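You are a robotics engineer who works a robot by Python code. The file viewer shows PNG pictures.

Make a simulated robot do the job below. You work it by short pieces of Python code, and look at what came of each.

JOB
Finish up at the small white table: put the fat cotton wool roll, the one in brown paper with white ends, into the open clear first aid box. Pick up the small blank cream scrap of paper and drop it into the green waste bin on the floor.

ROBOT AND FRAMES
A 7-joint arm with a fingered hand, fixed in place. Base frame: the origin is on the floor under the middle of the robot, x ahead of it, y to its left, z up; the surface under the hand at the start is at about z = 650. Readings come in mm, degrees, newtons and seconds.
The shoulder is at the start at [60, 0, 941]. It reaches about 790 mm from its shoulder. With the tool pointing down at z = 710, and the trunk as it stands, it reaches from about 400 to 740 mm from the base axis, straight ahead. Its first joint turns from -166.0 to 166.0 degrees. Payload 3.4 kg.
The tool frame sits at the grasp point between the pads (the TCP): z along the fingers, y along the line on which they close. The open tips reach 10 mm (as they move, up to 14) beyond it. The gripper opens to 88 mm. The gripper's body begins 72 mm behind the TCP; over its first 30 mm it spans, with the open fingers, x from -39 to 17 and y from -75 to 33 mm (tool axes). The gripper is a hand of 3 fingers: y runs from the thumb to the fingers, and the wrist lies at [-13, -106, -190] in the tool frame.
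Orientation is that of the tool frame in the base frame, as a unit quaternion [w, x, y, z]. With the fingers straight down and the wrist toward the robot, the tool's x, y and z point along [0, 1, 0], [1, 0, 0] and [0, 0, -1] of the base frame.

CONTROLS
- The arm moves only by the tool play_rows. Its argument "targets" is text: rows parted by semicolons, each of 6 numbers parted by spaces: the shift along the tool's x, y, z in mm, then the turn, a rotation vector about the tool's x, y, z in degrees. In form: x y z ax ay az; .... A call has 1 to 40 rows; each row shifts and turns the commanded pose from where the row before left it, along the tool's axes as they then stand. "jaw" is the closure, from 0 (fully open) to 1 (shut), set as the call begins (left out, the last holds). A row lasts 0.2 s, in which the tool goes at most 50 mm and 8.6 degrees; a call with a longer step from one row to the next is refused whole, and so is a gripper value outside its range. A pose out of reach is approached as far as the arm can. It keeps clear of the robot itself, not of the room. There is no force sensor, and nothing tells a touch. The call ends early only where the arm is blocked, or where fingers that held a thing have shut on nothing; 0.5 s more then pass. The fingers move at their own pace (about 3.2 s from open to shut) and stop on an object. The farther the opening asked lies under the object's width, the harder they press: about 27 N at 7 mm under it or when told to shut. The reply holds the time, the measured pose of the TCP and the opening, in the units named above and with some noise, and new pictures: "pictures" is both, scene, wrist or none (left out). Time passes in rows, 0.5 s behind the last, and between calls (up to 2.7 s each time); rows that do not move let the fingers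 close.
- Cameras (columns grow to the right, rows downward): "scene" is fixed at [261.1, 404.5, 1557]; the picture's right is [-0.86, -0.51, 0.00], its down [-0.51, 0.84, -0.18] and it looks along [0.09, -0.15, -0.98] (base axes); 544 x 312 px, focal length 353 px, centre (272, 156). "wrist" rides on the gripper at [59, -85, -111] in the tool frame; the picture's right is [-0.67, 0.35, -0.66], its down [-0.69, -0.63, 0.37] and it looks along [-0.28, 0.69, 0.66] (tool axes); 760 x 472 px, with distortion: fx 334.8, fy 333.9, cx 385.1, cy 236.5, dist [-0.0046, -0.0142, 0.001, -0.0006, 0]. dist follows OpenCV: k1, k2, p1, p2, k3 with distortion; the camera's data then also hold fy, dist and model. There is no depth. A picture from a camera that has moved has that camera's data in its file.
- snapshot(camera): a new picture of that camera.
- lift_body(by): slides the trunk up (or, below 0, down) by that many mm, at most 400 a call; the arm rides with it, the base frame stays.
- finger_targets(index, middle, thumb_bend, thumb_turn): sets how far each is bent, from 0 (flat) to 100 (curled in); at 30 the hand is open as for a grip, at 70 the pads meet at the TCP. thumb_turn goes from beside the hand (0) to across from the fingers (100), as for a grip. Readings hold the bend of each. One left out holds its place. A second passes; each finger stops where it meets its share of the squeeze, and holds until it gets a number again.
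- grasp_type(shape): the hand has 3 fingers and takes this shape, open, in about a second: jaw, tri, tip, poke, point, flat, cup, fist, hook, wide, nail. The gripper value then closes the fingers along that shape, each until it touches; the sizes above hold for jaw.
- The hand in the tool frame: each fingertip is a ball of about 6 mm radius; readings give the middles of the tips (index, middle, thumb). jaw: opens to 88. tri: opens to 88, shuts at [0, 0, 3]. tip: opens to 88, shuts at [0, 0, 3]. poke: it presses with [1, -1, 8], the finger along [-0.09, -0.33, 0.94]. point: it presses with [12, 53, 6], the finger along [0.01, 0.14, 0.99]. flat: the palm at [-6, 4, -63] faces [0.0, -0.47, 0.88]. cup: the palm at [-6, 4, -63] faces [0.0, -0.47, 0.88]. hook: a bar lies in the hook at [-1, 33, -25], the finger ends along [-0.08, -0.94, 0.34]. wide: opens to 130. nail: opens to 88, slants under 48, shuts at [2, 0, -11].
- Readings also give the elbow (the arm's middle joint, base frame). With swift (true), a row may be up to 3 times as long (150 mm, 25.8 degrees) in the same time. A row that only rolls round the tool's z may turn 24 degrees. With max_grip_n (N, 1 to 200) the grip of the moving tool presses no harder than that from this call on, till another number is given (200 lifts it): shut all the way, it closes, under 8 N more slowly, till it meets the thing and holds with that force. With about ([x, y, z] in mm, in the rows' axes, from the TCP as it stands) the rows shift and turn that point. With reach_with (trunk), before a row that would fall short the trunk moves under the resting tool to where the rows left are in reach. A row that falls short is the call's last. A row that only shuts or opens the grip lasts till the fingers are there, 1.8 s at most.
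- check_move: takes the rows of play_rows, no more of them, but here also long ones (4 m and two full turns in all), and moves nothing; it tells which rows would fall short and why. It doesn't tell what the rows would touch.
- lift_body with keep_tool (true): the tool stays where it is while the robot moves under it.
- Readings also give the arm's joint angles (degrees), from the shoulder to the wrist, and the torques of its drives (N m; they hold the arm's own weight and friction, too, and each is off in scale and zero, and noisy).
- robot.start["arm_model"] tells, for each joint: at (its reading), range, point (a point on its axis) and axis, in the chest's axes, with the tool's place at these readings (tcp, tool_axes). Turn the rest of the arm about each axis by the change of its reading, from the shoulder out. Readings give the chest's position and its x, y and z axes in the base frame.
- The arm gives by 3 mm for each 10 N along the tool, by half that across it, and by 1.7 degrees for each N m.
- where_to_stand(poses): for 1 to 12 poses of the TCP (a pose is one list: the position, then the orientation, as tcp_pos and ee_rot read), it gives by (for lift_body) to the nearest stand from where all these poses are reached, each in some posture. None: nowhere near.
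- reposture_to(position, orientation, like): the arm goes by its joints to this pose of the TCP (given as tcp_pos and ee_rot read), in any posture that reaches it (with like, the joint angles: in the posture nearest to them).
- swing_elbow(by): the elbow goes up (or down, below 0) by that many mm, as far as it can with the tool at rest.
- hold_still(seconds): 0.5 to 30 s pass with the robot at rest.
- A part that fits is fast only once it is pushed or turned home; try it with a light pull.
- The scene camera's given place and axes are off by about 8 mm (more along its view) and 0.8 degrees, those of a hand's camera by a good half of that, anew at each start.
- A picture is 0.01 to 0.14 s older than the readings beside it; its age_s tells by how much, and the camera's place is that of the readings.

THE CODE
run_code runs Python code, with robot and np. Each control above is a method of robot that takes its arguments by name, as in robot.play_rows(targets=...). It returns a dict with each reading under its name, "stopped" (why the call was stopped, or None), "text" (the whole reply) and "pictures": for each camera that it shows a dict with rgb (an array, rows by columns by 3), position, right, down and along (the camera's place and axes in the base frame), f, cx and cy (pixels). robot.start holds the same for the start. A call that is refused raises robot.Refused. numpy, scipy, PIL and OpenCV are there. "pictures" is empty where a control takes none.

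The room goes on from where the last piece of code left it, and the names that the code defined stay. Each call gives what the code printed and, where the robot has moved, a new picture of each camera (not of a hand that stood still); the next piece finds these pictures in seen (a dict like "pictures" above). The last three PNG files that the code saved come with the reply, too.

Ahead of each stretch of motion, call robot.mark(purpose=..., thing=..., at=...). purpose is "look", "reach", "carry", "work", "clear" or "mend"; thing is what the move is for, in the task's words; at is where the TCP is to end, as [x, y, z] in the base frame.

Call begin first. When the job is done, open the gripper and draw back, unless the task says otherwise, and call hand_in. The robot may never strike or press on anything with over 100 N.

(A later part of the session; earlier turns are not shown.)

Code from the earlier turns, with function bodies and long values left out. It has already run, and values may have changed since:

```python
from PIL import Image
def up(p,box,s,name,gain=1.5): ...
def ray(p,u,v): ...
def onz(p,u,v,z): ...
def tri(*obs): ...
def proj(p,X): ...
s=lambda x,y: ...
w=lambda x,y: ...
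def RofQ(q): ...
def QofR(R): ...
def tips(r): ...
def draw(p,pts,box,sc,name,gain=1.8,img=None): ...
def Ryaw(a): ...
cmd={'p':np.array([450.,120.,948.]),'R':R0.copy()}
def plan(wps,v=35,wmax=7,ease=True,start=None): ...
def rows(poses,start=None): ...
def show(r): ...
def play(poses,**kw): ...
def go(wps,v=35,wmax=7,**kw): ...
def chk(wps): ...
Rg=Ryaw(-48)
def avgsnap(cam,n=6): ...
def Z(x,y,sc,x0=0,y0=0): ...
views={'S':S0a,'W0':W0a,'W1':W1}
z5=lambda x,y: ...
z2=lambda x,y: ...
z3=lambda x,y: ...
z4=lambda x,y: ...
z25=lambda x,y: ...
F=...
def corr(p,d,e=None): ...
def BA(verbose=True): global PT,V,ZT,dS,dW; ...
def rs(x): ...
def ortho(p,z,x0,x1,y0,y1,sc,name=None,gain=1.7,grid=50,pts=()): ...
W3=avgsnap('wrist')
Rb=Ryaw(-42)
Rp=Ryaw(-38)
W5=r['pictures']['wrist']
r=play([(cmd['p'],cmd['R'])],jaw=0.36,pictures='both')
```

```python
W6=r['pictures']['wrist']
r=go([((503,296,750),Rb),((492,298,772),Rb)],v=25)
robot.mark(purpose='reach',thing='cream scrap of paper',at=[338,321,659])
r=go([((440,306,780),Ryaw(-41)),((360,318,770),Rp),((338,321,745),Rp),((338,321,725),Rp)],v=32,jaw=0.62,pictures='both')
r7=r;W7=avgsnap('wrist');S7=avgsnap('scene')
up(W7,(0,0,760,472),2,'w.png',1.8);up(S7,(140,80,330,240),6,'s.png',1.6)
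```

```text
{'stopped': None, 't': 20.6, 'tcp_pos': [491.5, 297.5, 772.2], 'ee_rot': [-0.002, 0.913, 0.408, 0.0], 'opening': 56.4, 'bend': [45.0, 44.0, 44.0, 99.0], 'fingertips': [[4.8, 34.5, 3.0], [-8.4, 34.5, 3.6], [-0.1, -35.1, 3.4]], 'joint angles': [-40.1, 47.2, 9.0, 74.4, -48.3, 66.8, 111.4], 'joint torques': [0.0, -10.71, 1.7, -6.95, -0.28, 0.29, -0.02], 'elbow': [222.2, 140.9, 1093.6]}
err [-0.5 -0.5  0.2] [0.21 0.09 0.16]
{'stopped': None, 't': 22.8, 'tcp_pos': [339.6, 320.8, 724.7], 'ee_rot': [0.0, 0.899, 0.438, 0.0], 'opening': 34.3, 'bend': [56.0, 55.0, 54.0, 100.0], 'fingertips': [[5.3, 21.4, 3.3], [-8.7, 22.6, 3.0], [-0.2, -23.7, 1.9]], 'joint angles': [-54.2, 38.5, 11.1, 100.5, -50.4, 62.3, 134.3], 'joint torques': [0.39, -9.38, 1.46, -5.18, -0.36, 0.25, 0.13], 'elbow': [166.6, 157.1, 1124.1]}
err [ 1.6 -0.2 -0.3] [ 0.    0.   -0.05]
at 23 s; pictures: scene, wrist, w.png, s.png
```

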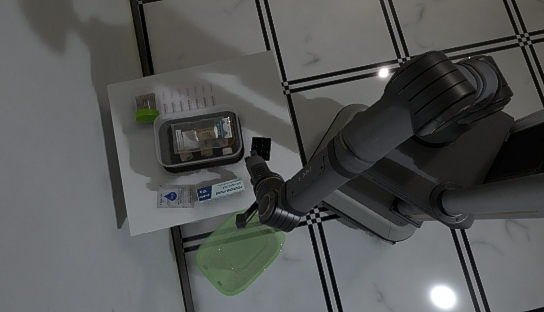

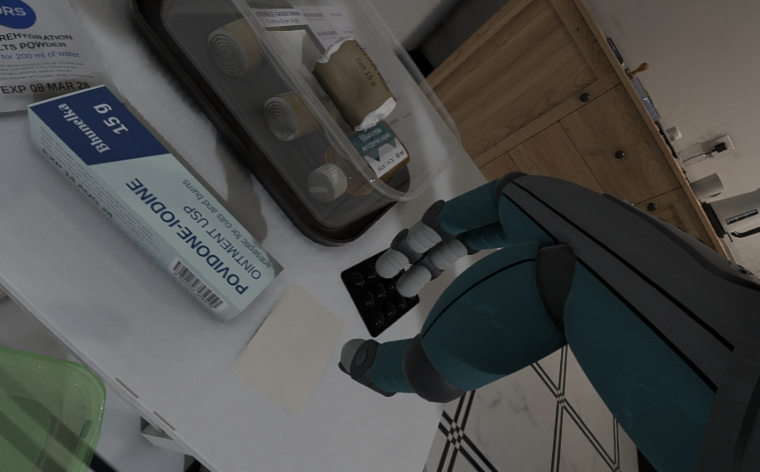

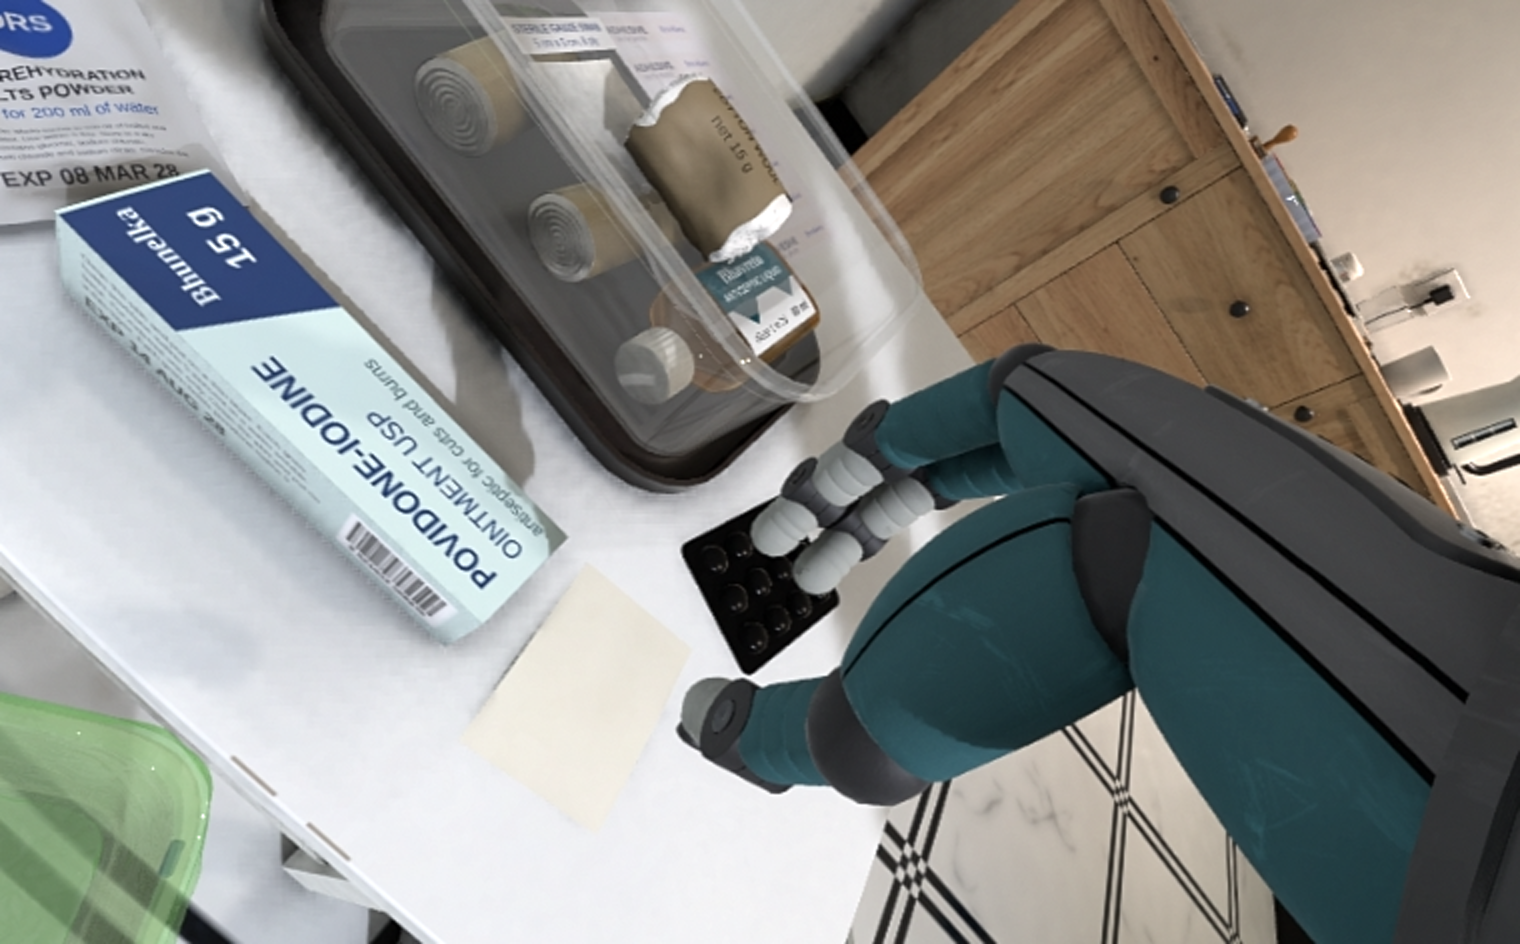

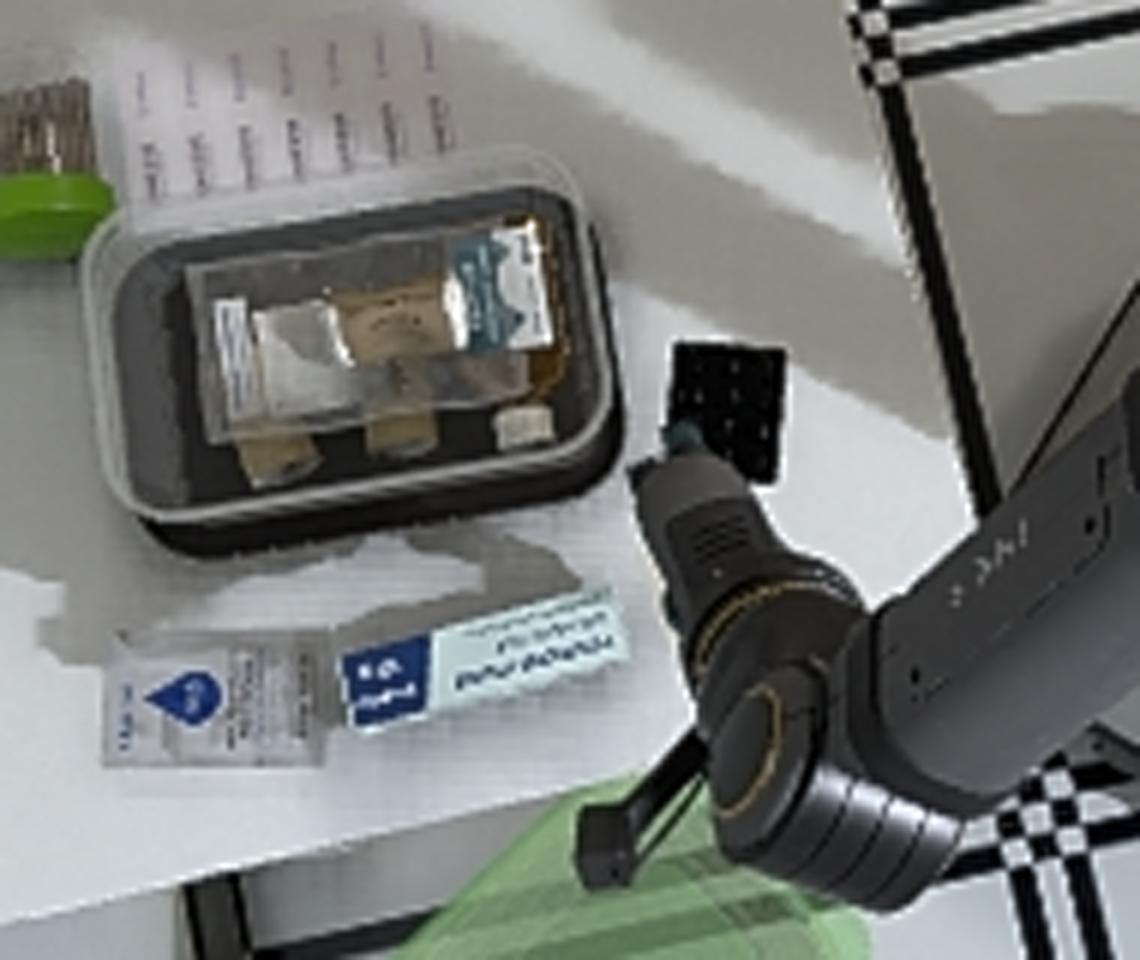

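```python
views['W7']=W7
z10=lambda x,y:Z(x,y,10,220,130)
F['p1']=('T',{'S':z10(256,418),'W7':z2(587,563)})
F['p2']=('T',{'S':z10(417,357),'W7':z2(692,652)})
F['p3']=('T',{'S':z10(508,570),'W7':z2(595,833)})
F['p4']=('T',{'S':z10(345,632),'W7':z2(460,740)})
F['bl3']=('T',{'S':z10(302,298),'W7':z2(678,547)})
F['bl4']=('T',{'S':z10(497,310),'W7':z2(747,678)})
F['k3'][1]['W7']=z2(1240,309);F['k4'][1]['W7']=z2(1171,195)
F['o1']=('',{'S':Z(339,653,6,140,80),'W7':z2(209,171)})
F['o2']=('',{'S':Z(433,632,6,140,80),'W7':z2(339,306)})
F['o3']=('',{'S':Z(425,713,6,140,80),'W7':z2(177,331)})
F['lb1'][1]['W7']=z2(815,311);F['lb2'][1]['W7']=z2(757,356)
BA()
pc=np.array([PT['p%d'%i] for i in(1,2,3,4)]);print(pc.mean(0),[np.linalg.norm(pc[i]-pc[i-1]) for i in range(4)],np.degrees(np.arctan2(*(pc[0]+pc[1]-pc[2]-pc[3])[1::-1])))
_=ortho(V['W7'],ZT,250,430,240,420,6,'a.png',1.7,25,pts=tips(r7))
draw(V['W7'],tips(r7),(210,220,450,440),5,'w.png',1.7)
```

```text
dW [-0.79 -3.58  4.67  0.14 -0.37  0.13] [1.01 0.9  1.64 0.16 0.17 0.15] dS [15.36  0.53 -0.49  0.48 -0.06 -0.78] ZT 651.7493001437668 1.7125687072426825 cost 32.67756733605016
c1 [495.14  -4.91 651.89] {'S': [1.3, -0.5], 'W0': [0.0, -0.1], 'W1': [-0.3, -0.0]}
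c2 [820.73 317.96 651.64] {'S': [0.4, -0.2], 'W0': [0.0, -0.4]}
E [560.1  196.   651.75] {'W0': [0.1, 0.2], 'W1': [-0.0, -0.0], 'W3': [-0.0, 0.0]}
D1 [576.04 177.83 651.68] {'W0': [-0.2, 0.1], 'W1': [0.5, 0.0], 'S': [-0.1, 0.1], 'W3': [-0.5, 0.1], 'W5': [0.5, -0.6]}
D2 [592.45 192.07 651.95] {'W0': [-0.0, -0.1], 'W1': [0.1, 0.2], 'S': [-0.1, -0.0], 'W3': [0.0, -0.1], 'W5': [-0.3, 0.0]}
D7 [672.27 263.46 651.66] {'W0': [-0.2, 0.2], 'S': [0.2, 0.3], 'W5': [0.1, -0.3]}
bl1 [410.44 233.   651.72] {'S': [0.4, -0.2], 'W0': [-0.0, -0.1]}
bl2 [365.74 209.31 651.76] {'S': [-0.2, 0.1], 'W0': [0.0, 0.1]}
A [ 524.38 -161.62   -0.  ] {'W0': [-0.0, 0.6], 'S': [-1.6, -0.1]}
B [1358.15 -193.83   -0.  ] {'W0': [0.0, 0.7], 'W1': [-0.2, -0.3]}
mark [1374.68 -426.38   -0.05] {'W0': [0.1, 0.2], 'W1': [-0.4, -0.8], 'W3': [0.0, -0.4], 'W5': [0.3, 2.3]}
k1 [  993.15 -1105.2    196.8 ] {'W0': [0.1, -0.3], 'W1': [0.0, -0.1], 'W3': [0.1, 0.5]}
k2 [  988.99 -1096.11   442.08] {'W0': [-0.1, 0.0], 'W1': [0.3, -0.1], 'W3': [-0.2, 0.0]}
pl [1544.36 -619.14   11.08] {'W0': [-0.3, -0.2], 'W1': [-0.1, 0.8], 'W3': [0.7, -0.4], 'W5': [-0.3, -0.5]}
C [473.24  99.38 689.32] {'W0': [-0.2, 0.1], 'W1': [0.0, -0.1]}
g [449.58  89.24 687.6 ] {'W0': [0.0, -0.0], 'W1': [-0.0, 0.0]}
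L [449.37  78.26 689.56] {'W0': [0.2, -0.1], 'W1': [-0.0, 0.1]}
dk [469.34 115.67 662.18] {'W0': [0.2, -0.0], 'W1': [-0.1, 0.1]}
ga1 [559.9  327.75 684.55] {'S': [-0.4, 1.2], 'W0': [0.0, 0.2], 'W5': [0.1, -0.1]}
ga2 [526.34 293.14 684.49] {'S': [-0.6, 0.2], 'W0': [-0.0, 0.2], 'W5': [0.1, 0.0]}
ga3 [493.33 326.05 682.98] {'S': [-0.4, -0.0], 'W0': [0.4, -0.1], 'W5': [-0.0, 0.3]}
ga4 [528.78 360.1  684.95] {'S': [0.2, -0.2], 'W0': [1.7, -0.9], 'W5': [-0.2, 0.8]}
lb1 [479.7  230.09 684.41] {'S': [-0.3, 0.2], 'W0': [0.1, -0.0], 'W7': [0.1, 0.1]}
lb2 [444.83 268.69 684.96] {'S': [-0.3, -0.7], 'W0': [-0.1, -0.2], 'W7': [0.0, 0.3]}
pc [583.57 152.61 651.65] {'W1': [-0.6, -0.0], 'W3': [0.4, -0.0]}
k3 [  999.39 -1124.47   681.31] {'W1': [-0.0, -0.2], 'W3': [0.0, 0.2], 'W5': [-0.0, 0.0], 'W7': [-0.0, -0.1]}
k4 [1187.77 -912.16  683.1 ] {'W1': [0.2, 0.0], 'W3': [0.0, 0.2], 'W5': [0.2, 0.1], 'W7': [-0.4, -0.4]}
pk1 [593.01 326.47 686.44] {'W0': [0.1, -0.1], 'W5': [-0.0, 0.1]}
pk2 [542.43 383.25 685.5 ] {'W0': [-0.4, 0.3], 'W5': [0.1, -0.2]}
pk3 [444.65 295.82 684.21] {'W0': [-0.6, 0.2], 'W5': [0.1, -0.4]}
l1 [575.16 333.49 686.73] {'W0': [-0.1, 0.1], 'W5': [0.0, -0.1]}
l2 [541.01 369.89 685.72] {'W0': [-0.1, 0.1], 'W5': [0.0, -0.1]}
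p1 [373.11 321.39 651.72] {'S': [0.5, 0.2], 'W7': [-0.0, -0.1]}
p2 [345.61 285.61 651.77] {'S': [0.7, 0.2], 'W7': [-0.1, -0.2]}
p3 [299.03 321.85 651.67] {'S': [-0.5, 0.2], 'W7': [0.1, 0.0]}
p4 [325.6  356.89 651.72] {'S': [-0.2, 0.2], 'W7': [0.1, 0.0]}
bl3 [380.98 287.55 651.84] {'S': [0.3, -0.3], 'W7': [-0.1, -0.0]}
bl4 [336.34 264.   651.82] {'S': [0.2, -0.2], 'W7': [-0.1, 0.0]}
o1 [452.03 425.08 675.82] {'S': [-0.2, 0.3], 'W7': [0.0, 0.0]}
o2 [423.28 396.37 677.93] {'S': [-0.0, 0.0], 'W7': [0.0, 0.0]}
o3 [408.16 423.76 676.06] {'S': [0.4, -0.9], 'W7': [-0.1, -0.0]}
[-1.05 -0.04]
[-0.55 -0.56]
[ 0.48 -2.39]
[335.84 321.43 651.72] [np.float64(59.30365491112491), np.float64(45.11960376949783), np.float64(59.02062190315864), np.float64(43.968414508115075)] -37.32352435413437
at 23 s; pictures: a.png, w.png
```

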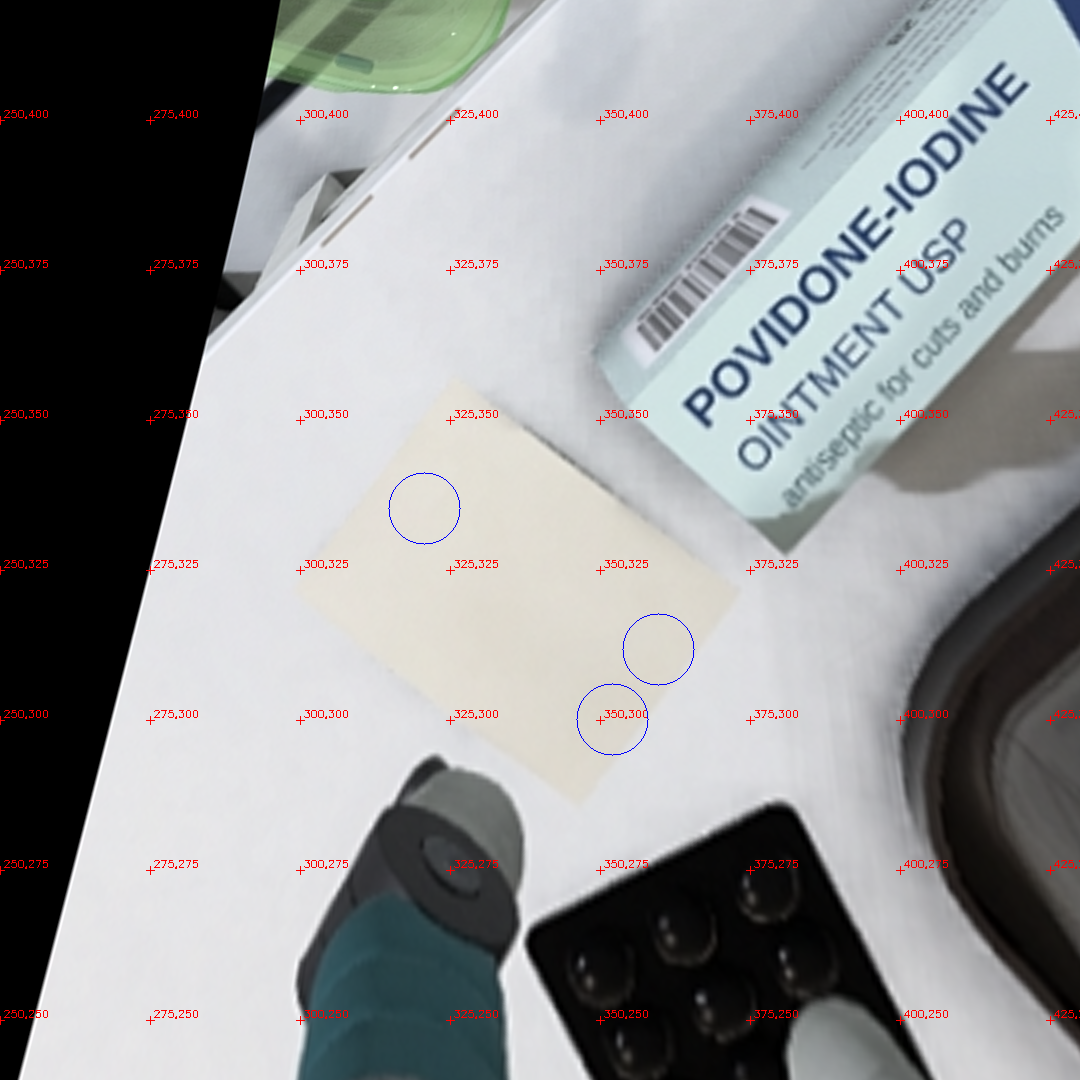

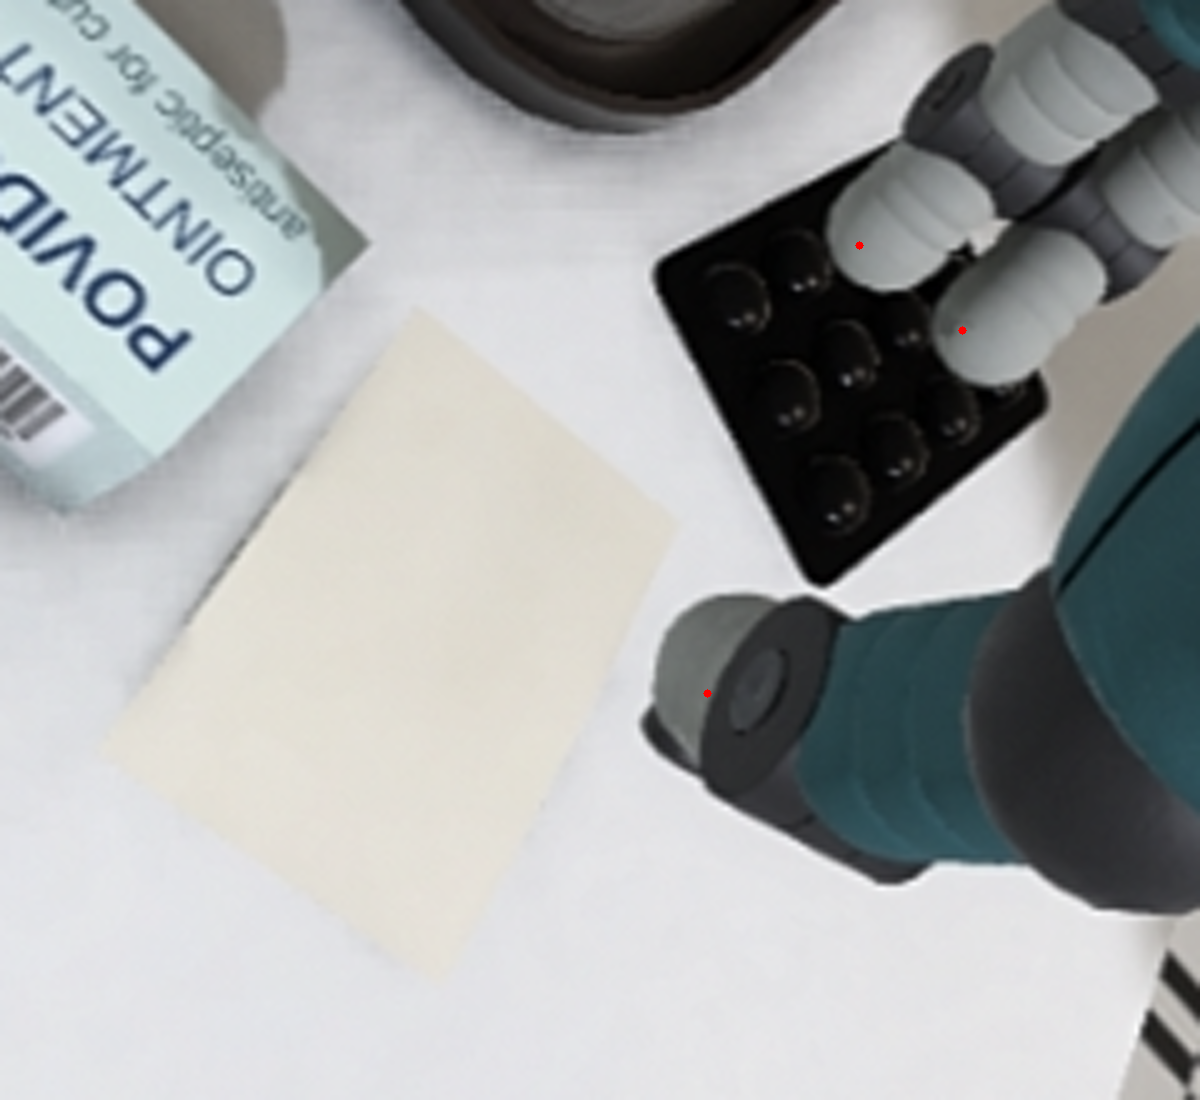

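```python
Rp=Ryaw(-37.5)
poses=plan([((336.8,321.7,670),Rp)],v=20)+[(np.array([336.8,321.7,z]),Rp) for z in(665,662,660.5)]
r=play(poses,pictures='wrist');r8=r
W8=avgsnap('wrist');
draw(corr(W8,dW),tips(r),(250,200,480,440),4.5,'w.png',2)
```

```text
{'stopped': None, 't': 24.9, 'tcp_pos': [337.4, 322.4, 660.2], 'ee_rot': [0.0, 0.897, 0.441, 0.001], 'opening': 34.3, 'bend': [56.0, 55.0, 54.0, 100.0], 'fingertips': [[5.3, 21.4, 3.3], [-8.7, 22.6, 3.0], [-0.2, -23.7, 1.9]], 'joint angles': [-55.4, 48.6, 10.1, 97.9, -55.2, 57.6, 140.9], 'joint torques': [0.06, -9.84, 2.0, -5.12, -0.21, 0.45, 0.1], 'elbow': [176.5, 182.8, 1085.1]}
err [ 0.6  0.7 -0.3] [ 0.05 -0.1  -0.14]
at 25 s; pictures: scene, wrist, w.png
```

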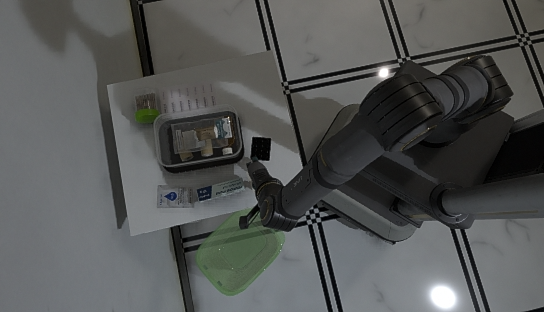

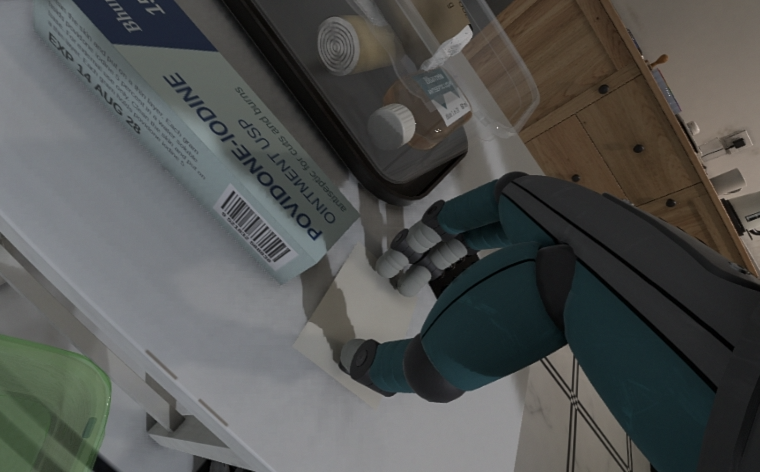

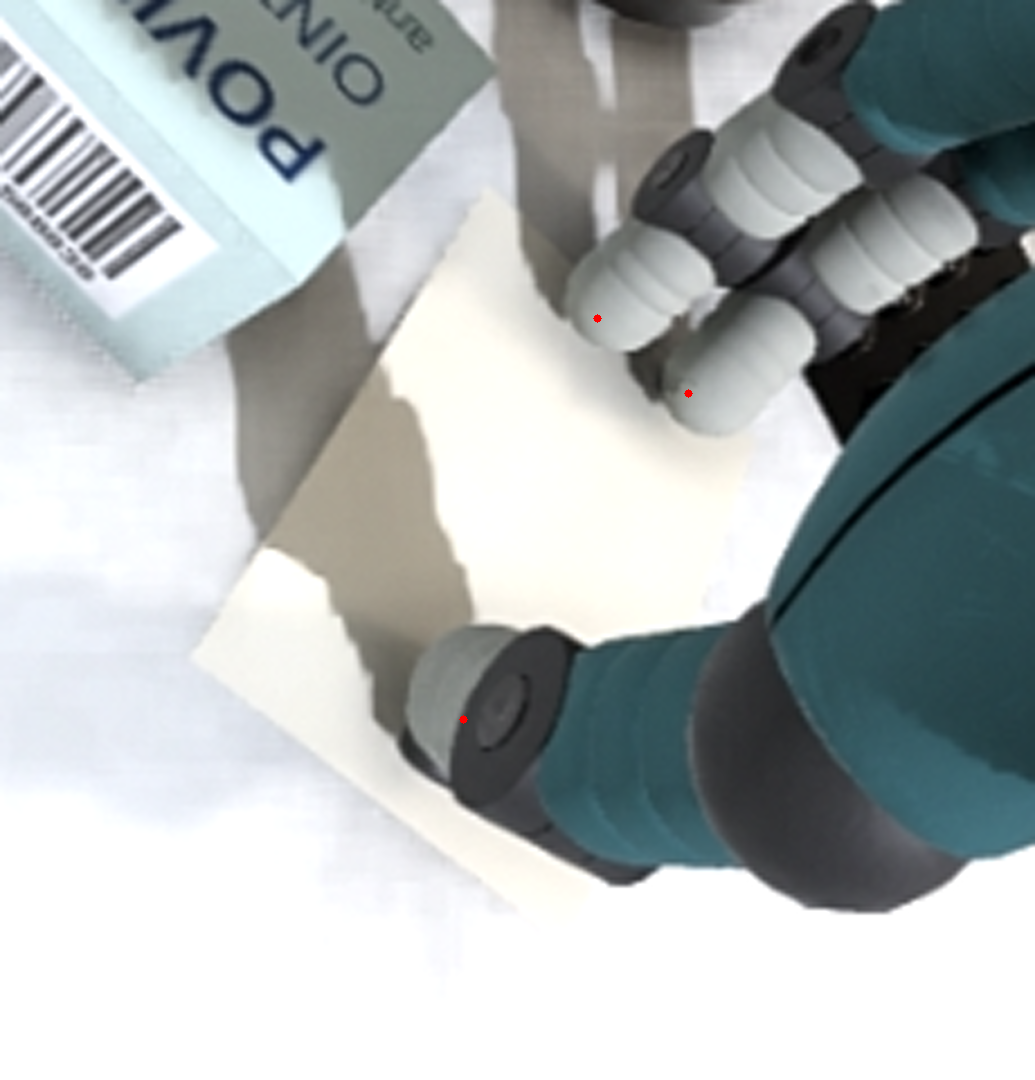

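```python
r=play([(np.array([336.4,321.9,z]),Rp) for z in(659,658)],pictures='wrist');r9=r
W9=avgsnap('wrist');
up(W9,(250,200,480,440),4.5,'w.png',1.7);up(W8,(250,200,480,440),4.5,'w2.png',1.7)
```

```text
{'stopped': None, 't': 25.4, 'tcp_pos': [336.3, 322.1, 660.9], 'ee_rot': [0.0, 0.897, 0.442, 0.001], 'opening': 34.3, 'bend': [56.0, 55.0, 54.0, 100.0], 'fingertips': [[5.3, 21.4, 3.3], [-8.7, 22.6, 3.0], [-0.2, -23.7, 1.9]], 'joint angles': [-55.5, 48.7, 10.1, 98.0, -55.3, 57.4, 141.2], 'joint torques': [0.08, -8.14, 1.79, -3.32, 0.04, 0.08, -0.01], 'elbow': [176.5, 182.8, 1085.1]}
err [-0.1  0.2  2.9] [ 0.05 -0.1  -0.04]
at 25 s; pictures: scene, wrist, w.png, w2.png
```

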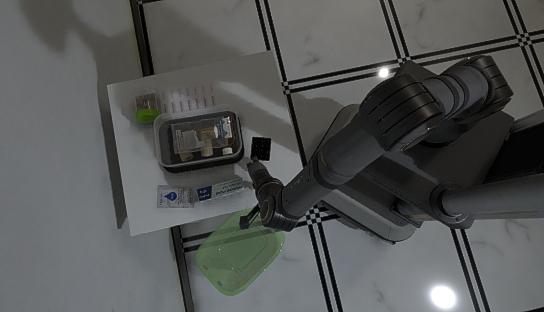

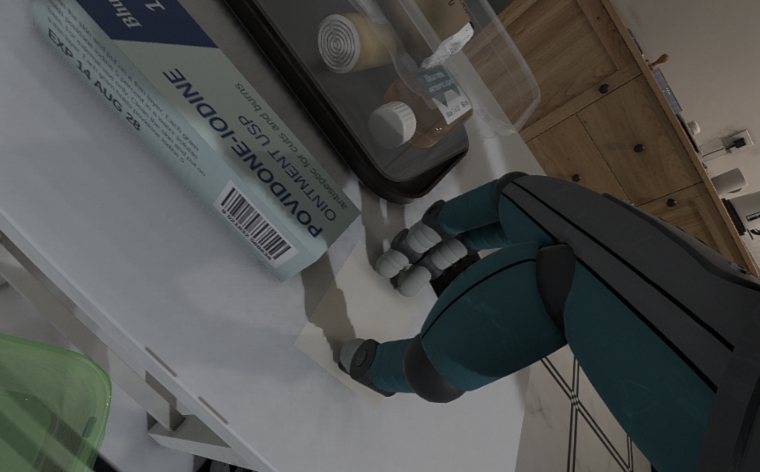

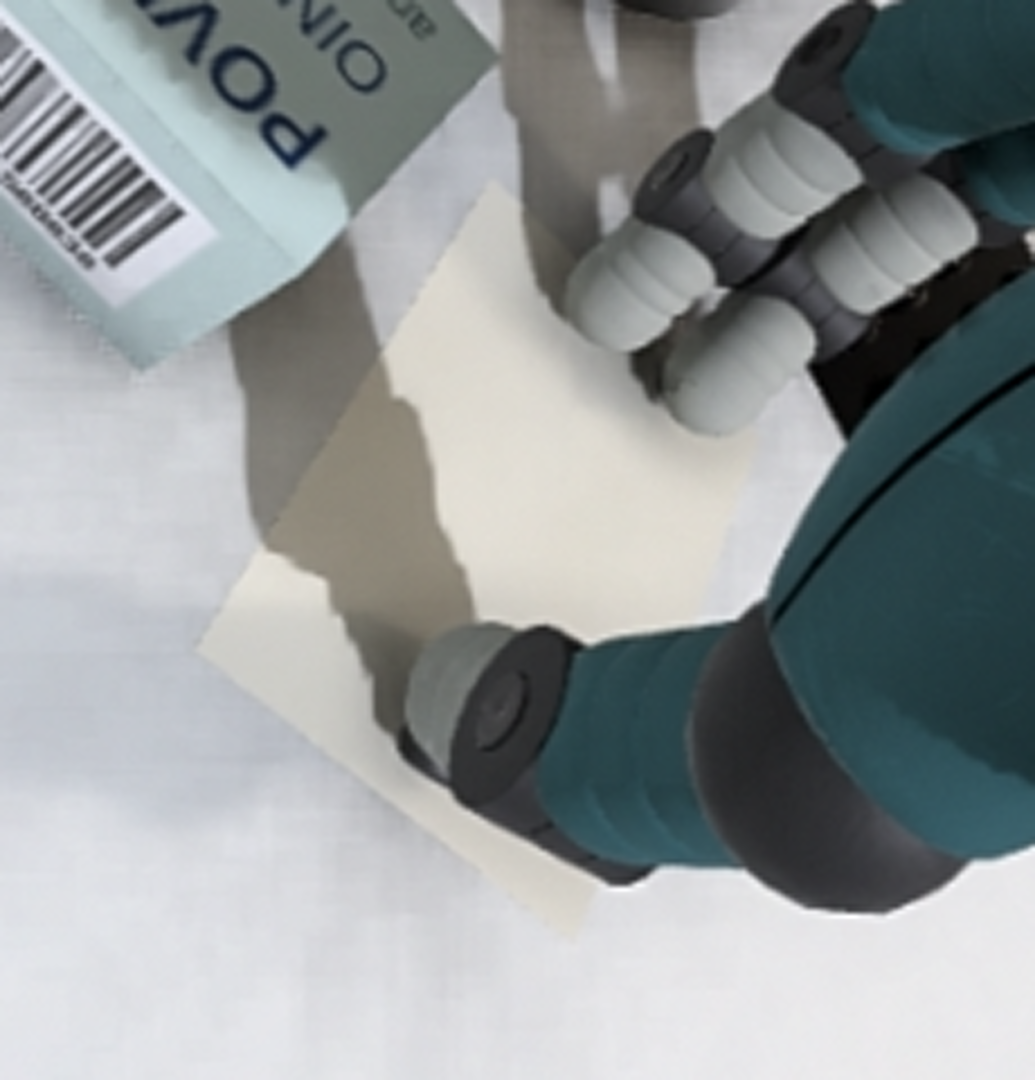

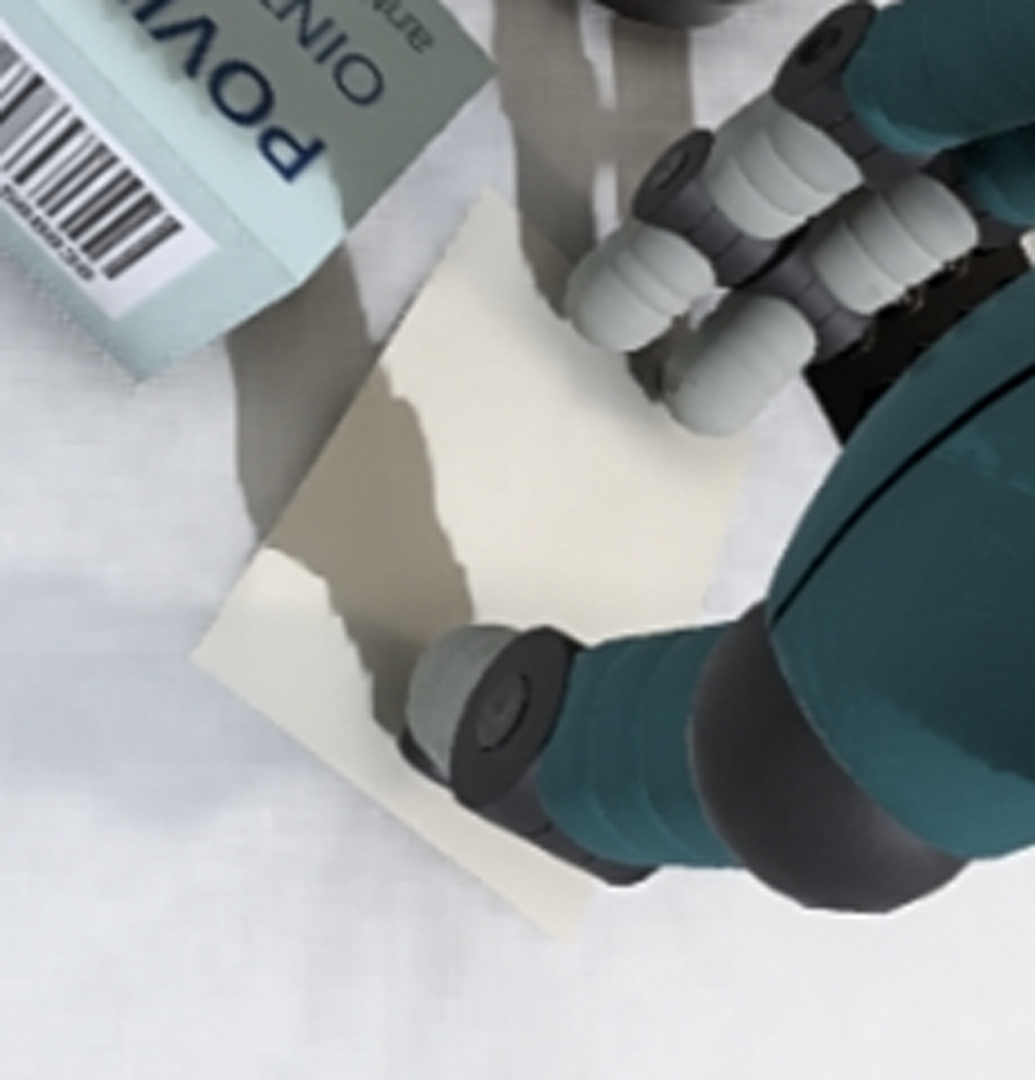

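```python
r=play([(cmd['p'],cmd['R'])],jaw=1,max_grip_n=12,pictures='wrist');r10=r
W10=avgsnap('wrist');
up(W10,(250,200,480,440),4.5,'w.png',1.7)
```

```text
{'stopped': None, 't': 27.7, 'tcp_pos': [334.7, 321.4, 660.8], 'ee_rot': [0.0, 0.897, 0.442, 0.001], 'opening': 0.1, 'bend': [70.0, 72.0, 70.0, 100.0], 'fingertips': [[5.7, 1.0, 2.6], [-8.6, 0.4, 2.7], [-0.1, -8.9, 2.7]], 'joint angles': [-55.4, 48.6, 10.1, 98.0, -55.2, 57.5, 141.1], 'joint torques': [0.33, -8.07, 2.28, -2.58, 0.19, -0.14, -0.03], 'elbow': [176.9, 179.8, 1089.2]}
err [-1.7 -0.5  2.8] [ 0.05 -0.1  -0.04]
at 28 s; pictures: scene, wrist, w.png
```

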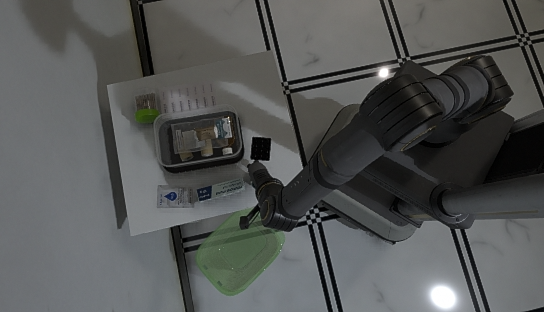

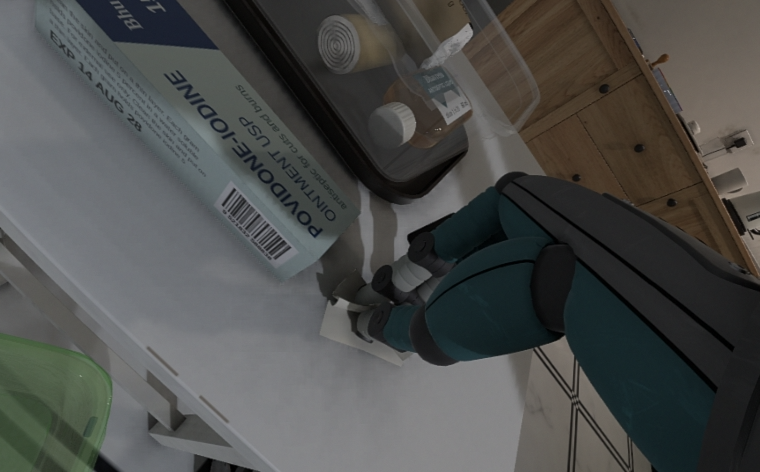

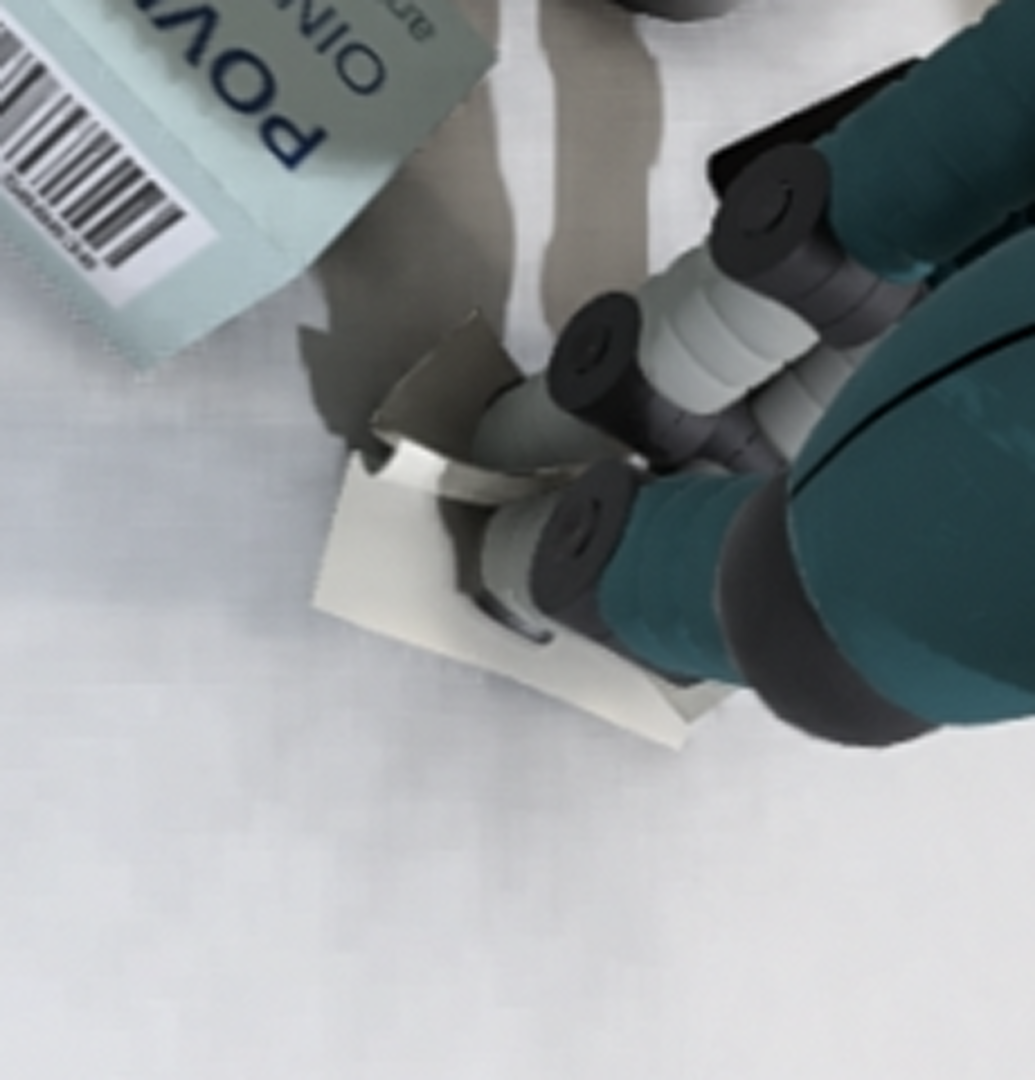

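```python
F['slot']=('',{'S':z4(672,741),'W7':z2(170,858)})
print('slot',tri((V['S'],*z4(672,741)),(V['W7'],*z2(170,858))))
C10=corr(W10,dW)
ims=[np.hstack([ortho(v,z,140,480,350,740,1.4,gain=1.6) for v in(V['S'],V['W7'],C10)]) for z in (250,330)]
Image.fromarray(np.vstack(ims)).save('a.png')
```

```text
slot (array([301.2, 399.3, 350.8]), [0.2, 0.2])
at 28 s; pictures: a.png
```

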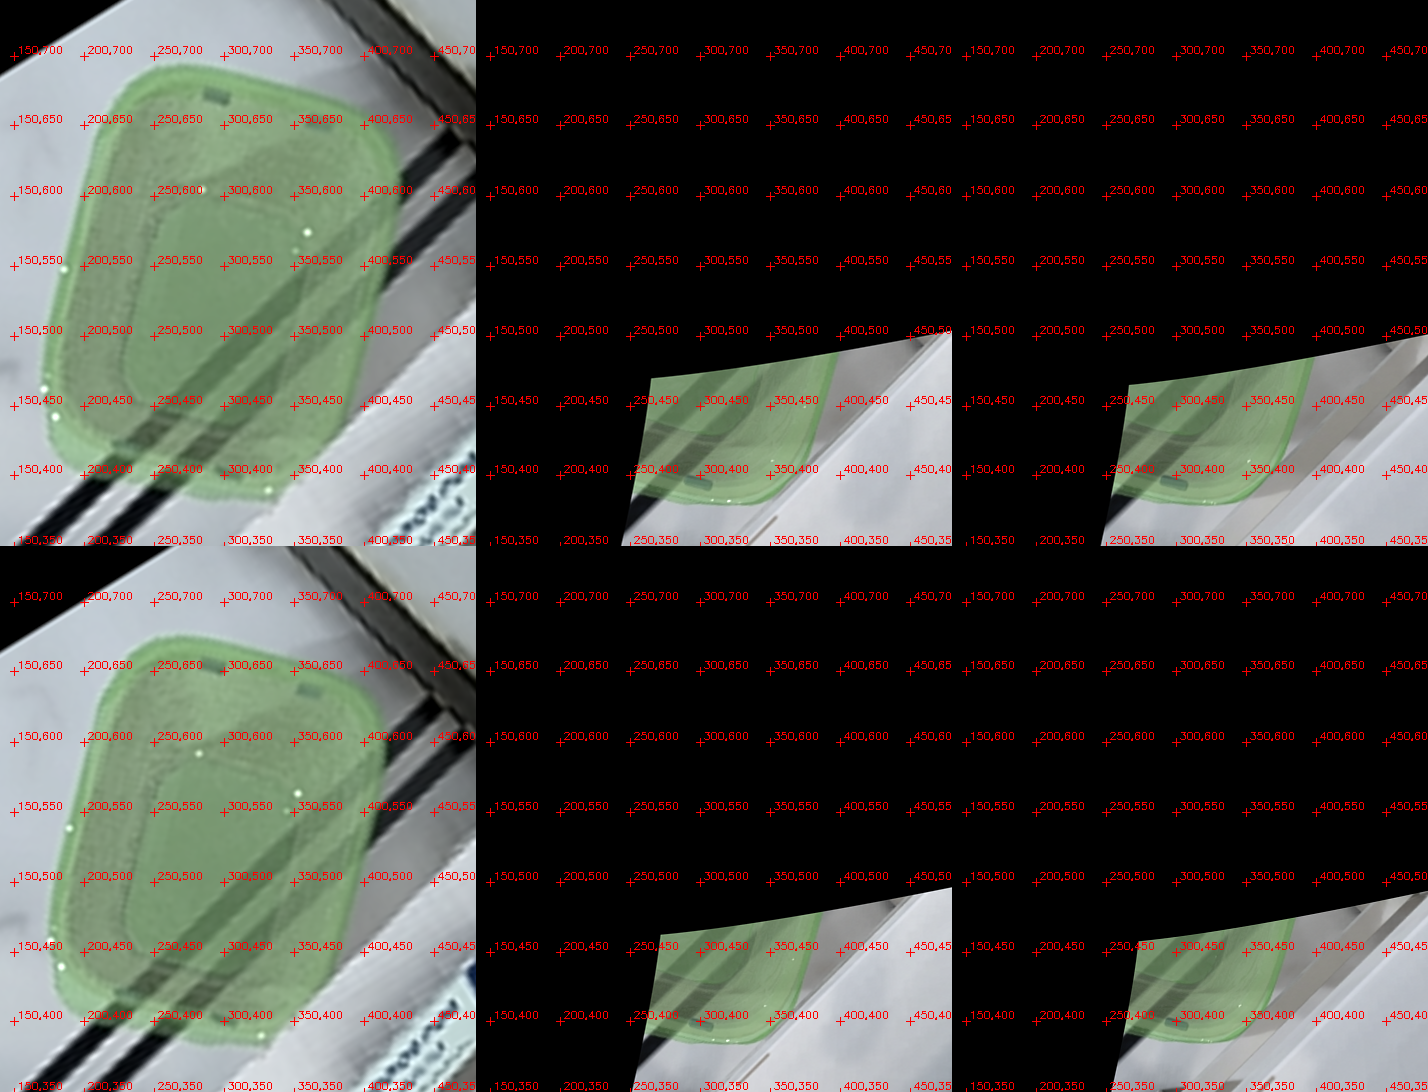

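```python
for yw in (0,20,40,55):
  for z in (400,450):
    print(yw,z,robot.where_to_stand(poses=[[290,526,z]+QofR(Ryaw(yw))])['text'])
robot.mark(purpose='carry',thing='cream scrap of paper',at=[290,526,420])
r=play([(np.array([336,321.9,z]),Rp) for z in(663,671,681,693,705)],pictures='both')
W11=r['pictures']['wrist'];up(W11,(250,200,480,440),4.5,'w.png',1.9)
```

```text
0 400 by: -300.0
0 450 by: -300.0
20 400 by: -300.0
20 450 by: -300.0
40 400 by: -300.0
40 450 by: -300.0
55 400 by: -300.0
55 450 by: -300.0
{'stopped': None, 't': 29.4, 'tcp_pos': [335.6, 321.3, 705.6], 'ee_rot': [0.0, 0.897, 0.442, 0.001], 'opening': 0.1, 'bend': [71.0, 72.0, 70.0, 100.0], 'fingertips': [[4.6, -0.5, 2.9], [-7.8, -1.2, 2.9], [-0.9, -7.2, 2.7]], 'joint angles': [-54.4, 41.4, 11.3, 100.3, -52.3, 60.7, 136.8], 'joint torques': [0.26, -10.22, 2.07, -5.66, -0.19, 0.41, -0.02], 'elbow': [166.9, 165.6, 1111.7]}
err [-0.4 -0.6  0.6] [ 0.05 -0.1  -0.04]
at 29 s; pictures: scene, wrist, w.png
```

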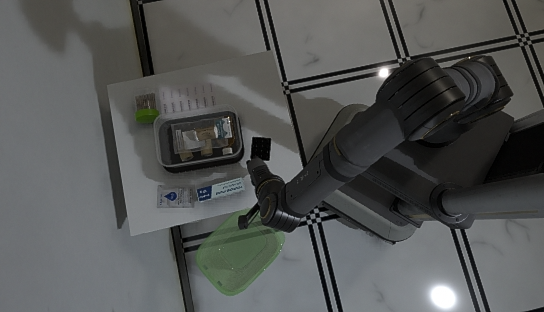

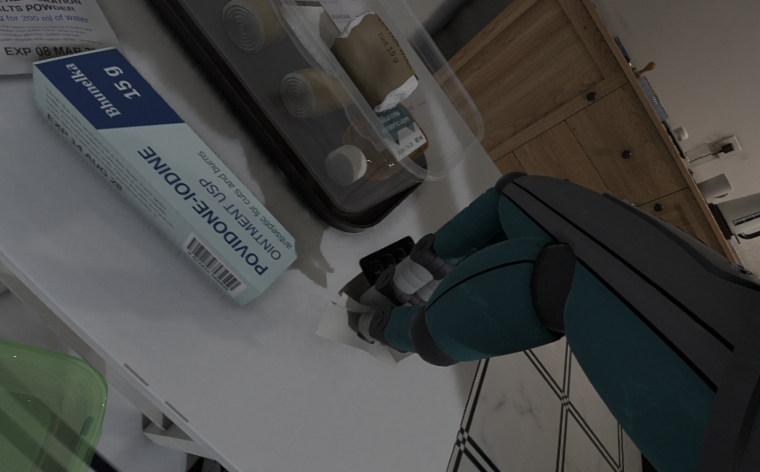

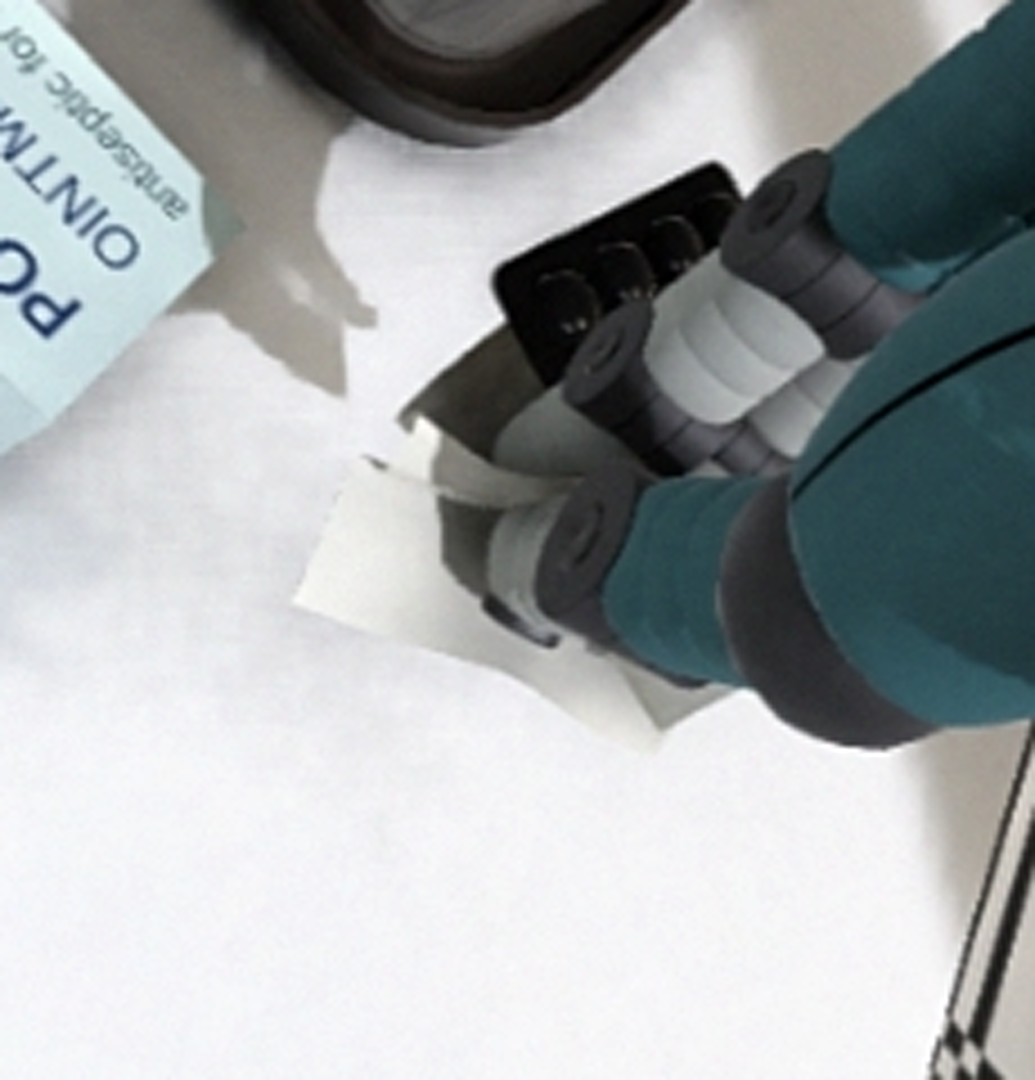

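```python
r=go([((325,370,716),Ryaw(-26)),((308,445,714),Ryaw(-9)),((295,505,685),Ryaw(7)),((291,526,635),Ryaw(20)),((291,526,550),Ryaw(35))],v=32,pictures='both')
r12=r;W12=r['pictures']['wrist'];up(W12,(0,0,760,472),2,'w.png',1.9)
```

```text
{'stopped': None, 't': 32.6, 'tcp_pos': [290.1, 525.9, 549.2], 'ee_rot': [-0.001, 0.463, 0.886, -0.001], 'opening': 0.1, 'bend': [71.0, 71.0, 70.0, 100.0], 'fingertips': [[3.8, -1.0, 2.3], [-8.4, 0.0, 4.3], [-2.0, -7.6, 3.1]], 'joint angles': [-65.5, 77.9, 9.8, 64.8, -84.5, 26.9, 105.3], 'joint torques': [-0.12, -11.68, 1.71, -5.38, -0.26, 0.07, 0.07], 'elbow': [163.8, 236.3, 963.5]}
err [-0.9 -0.1 -0.8] [-0.05  0.15 -0.18]
at 33 s; pictures: scene, wrist, w.png
```

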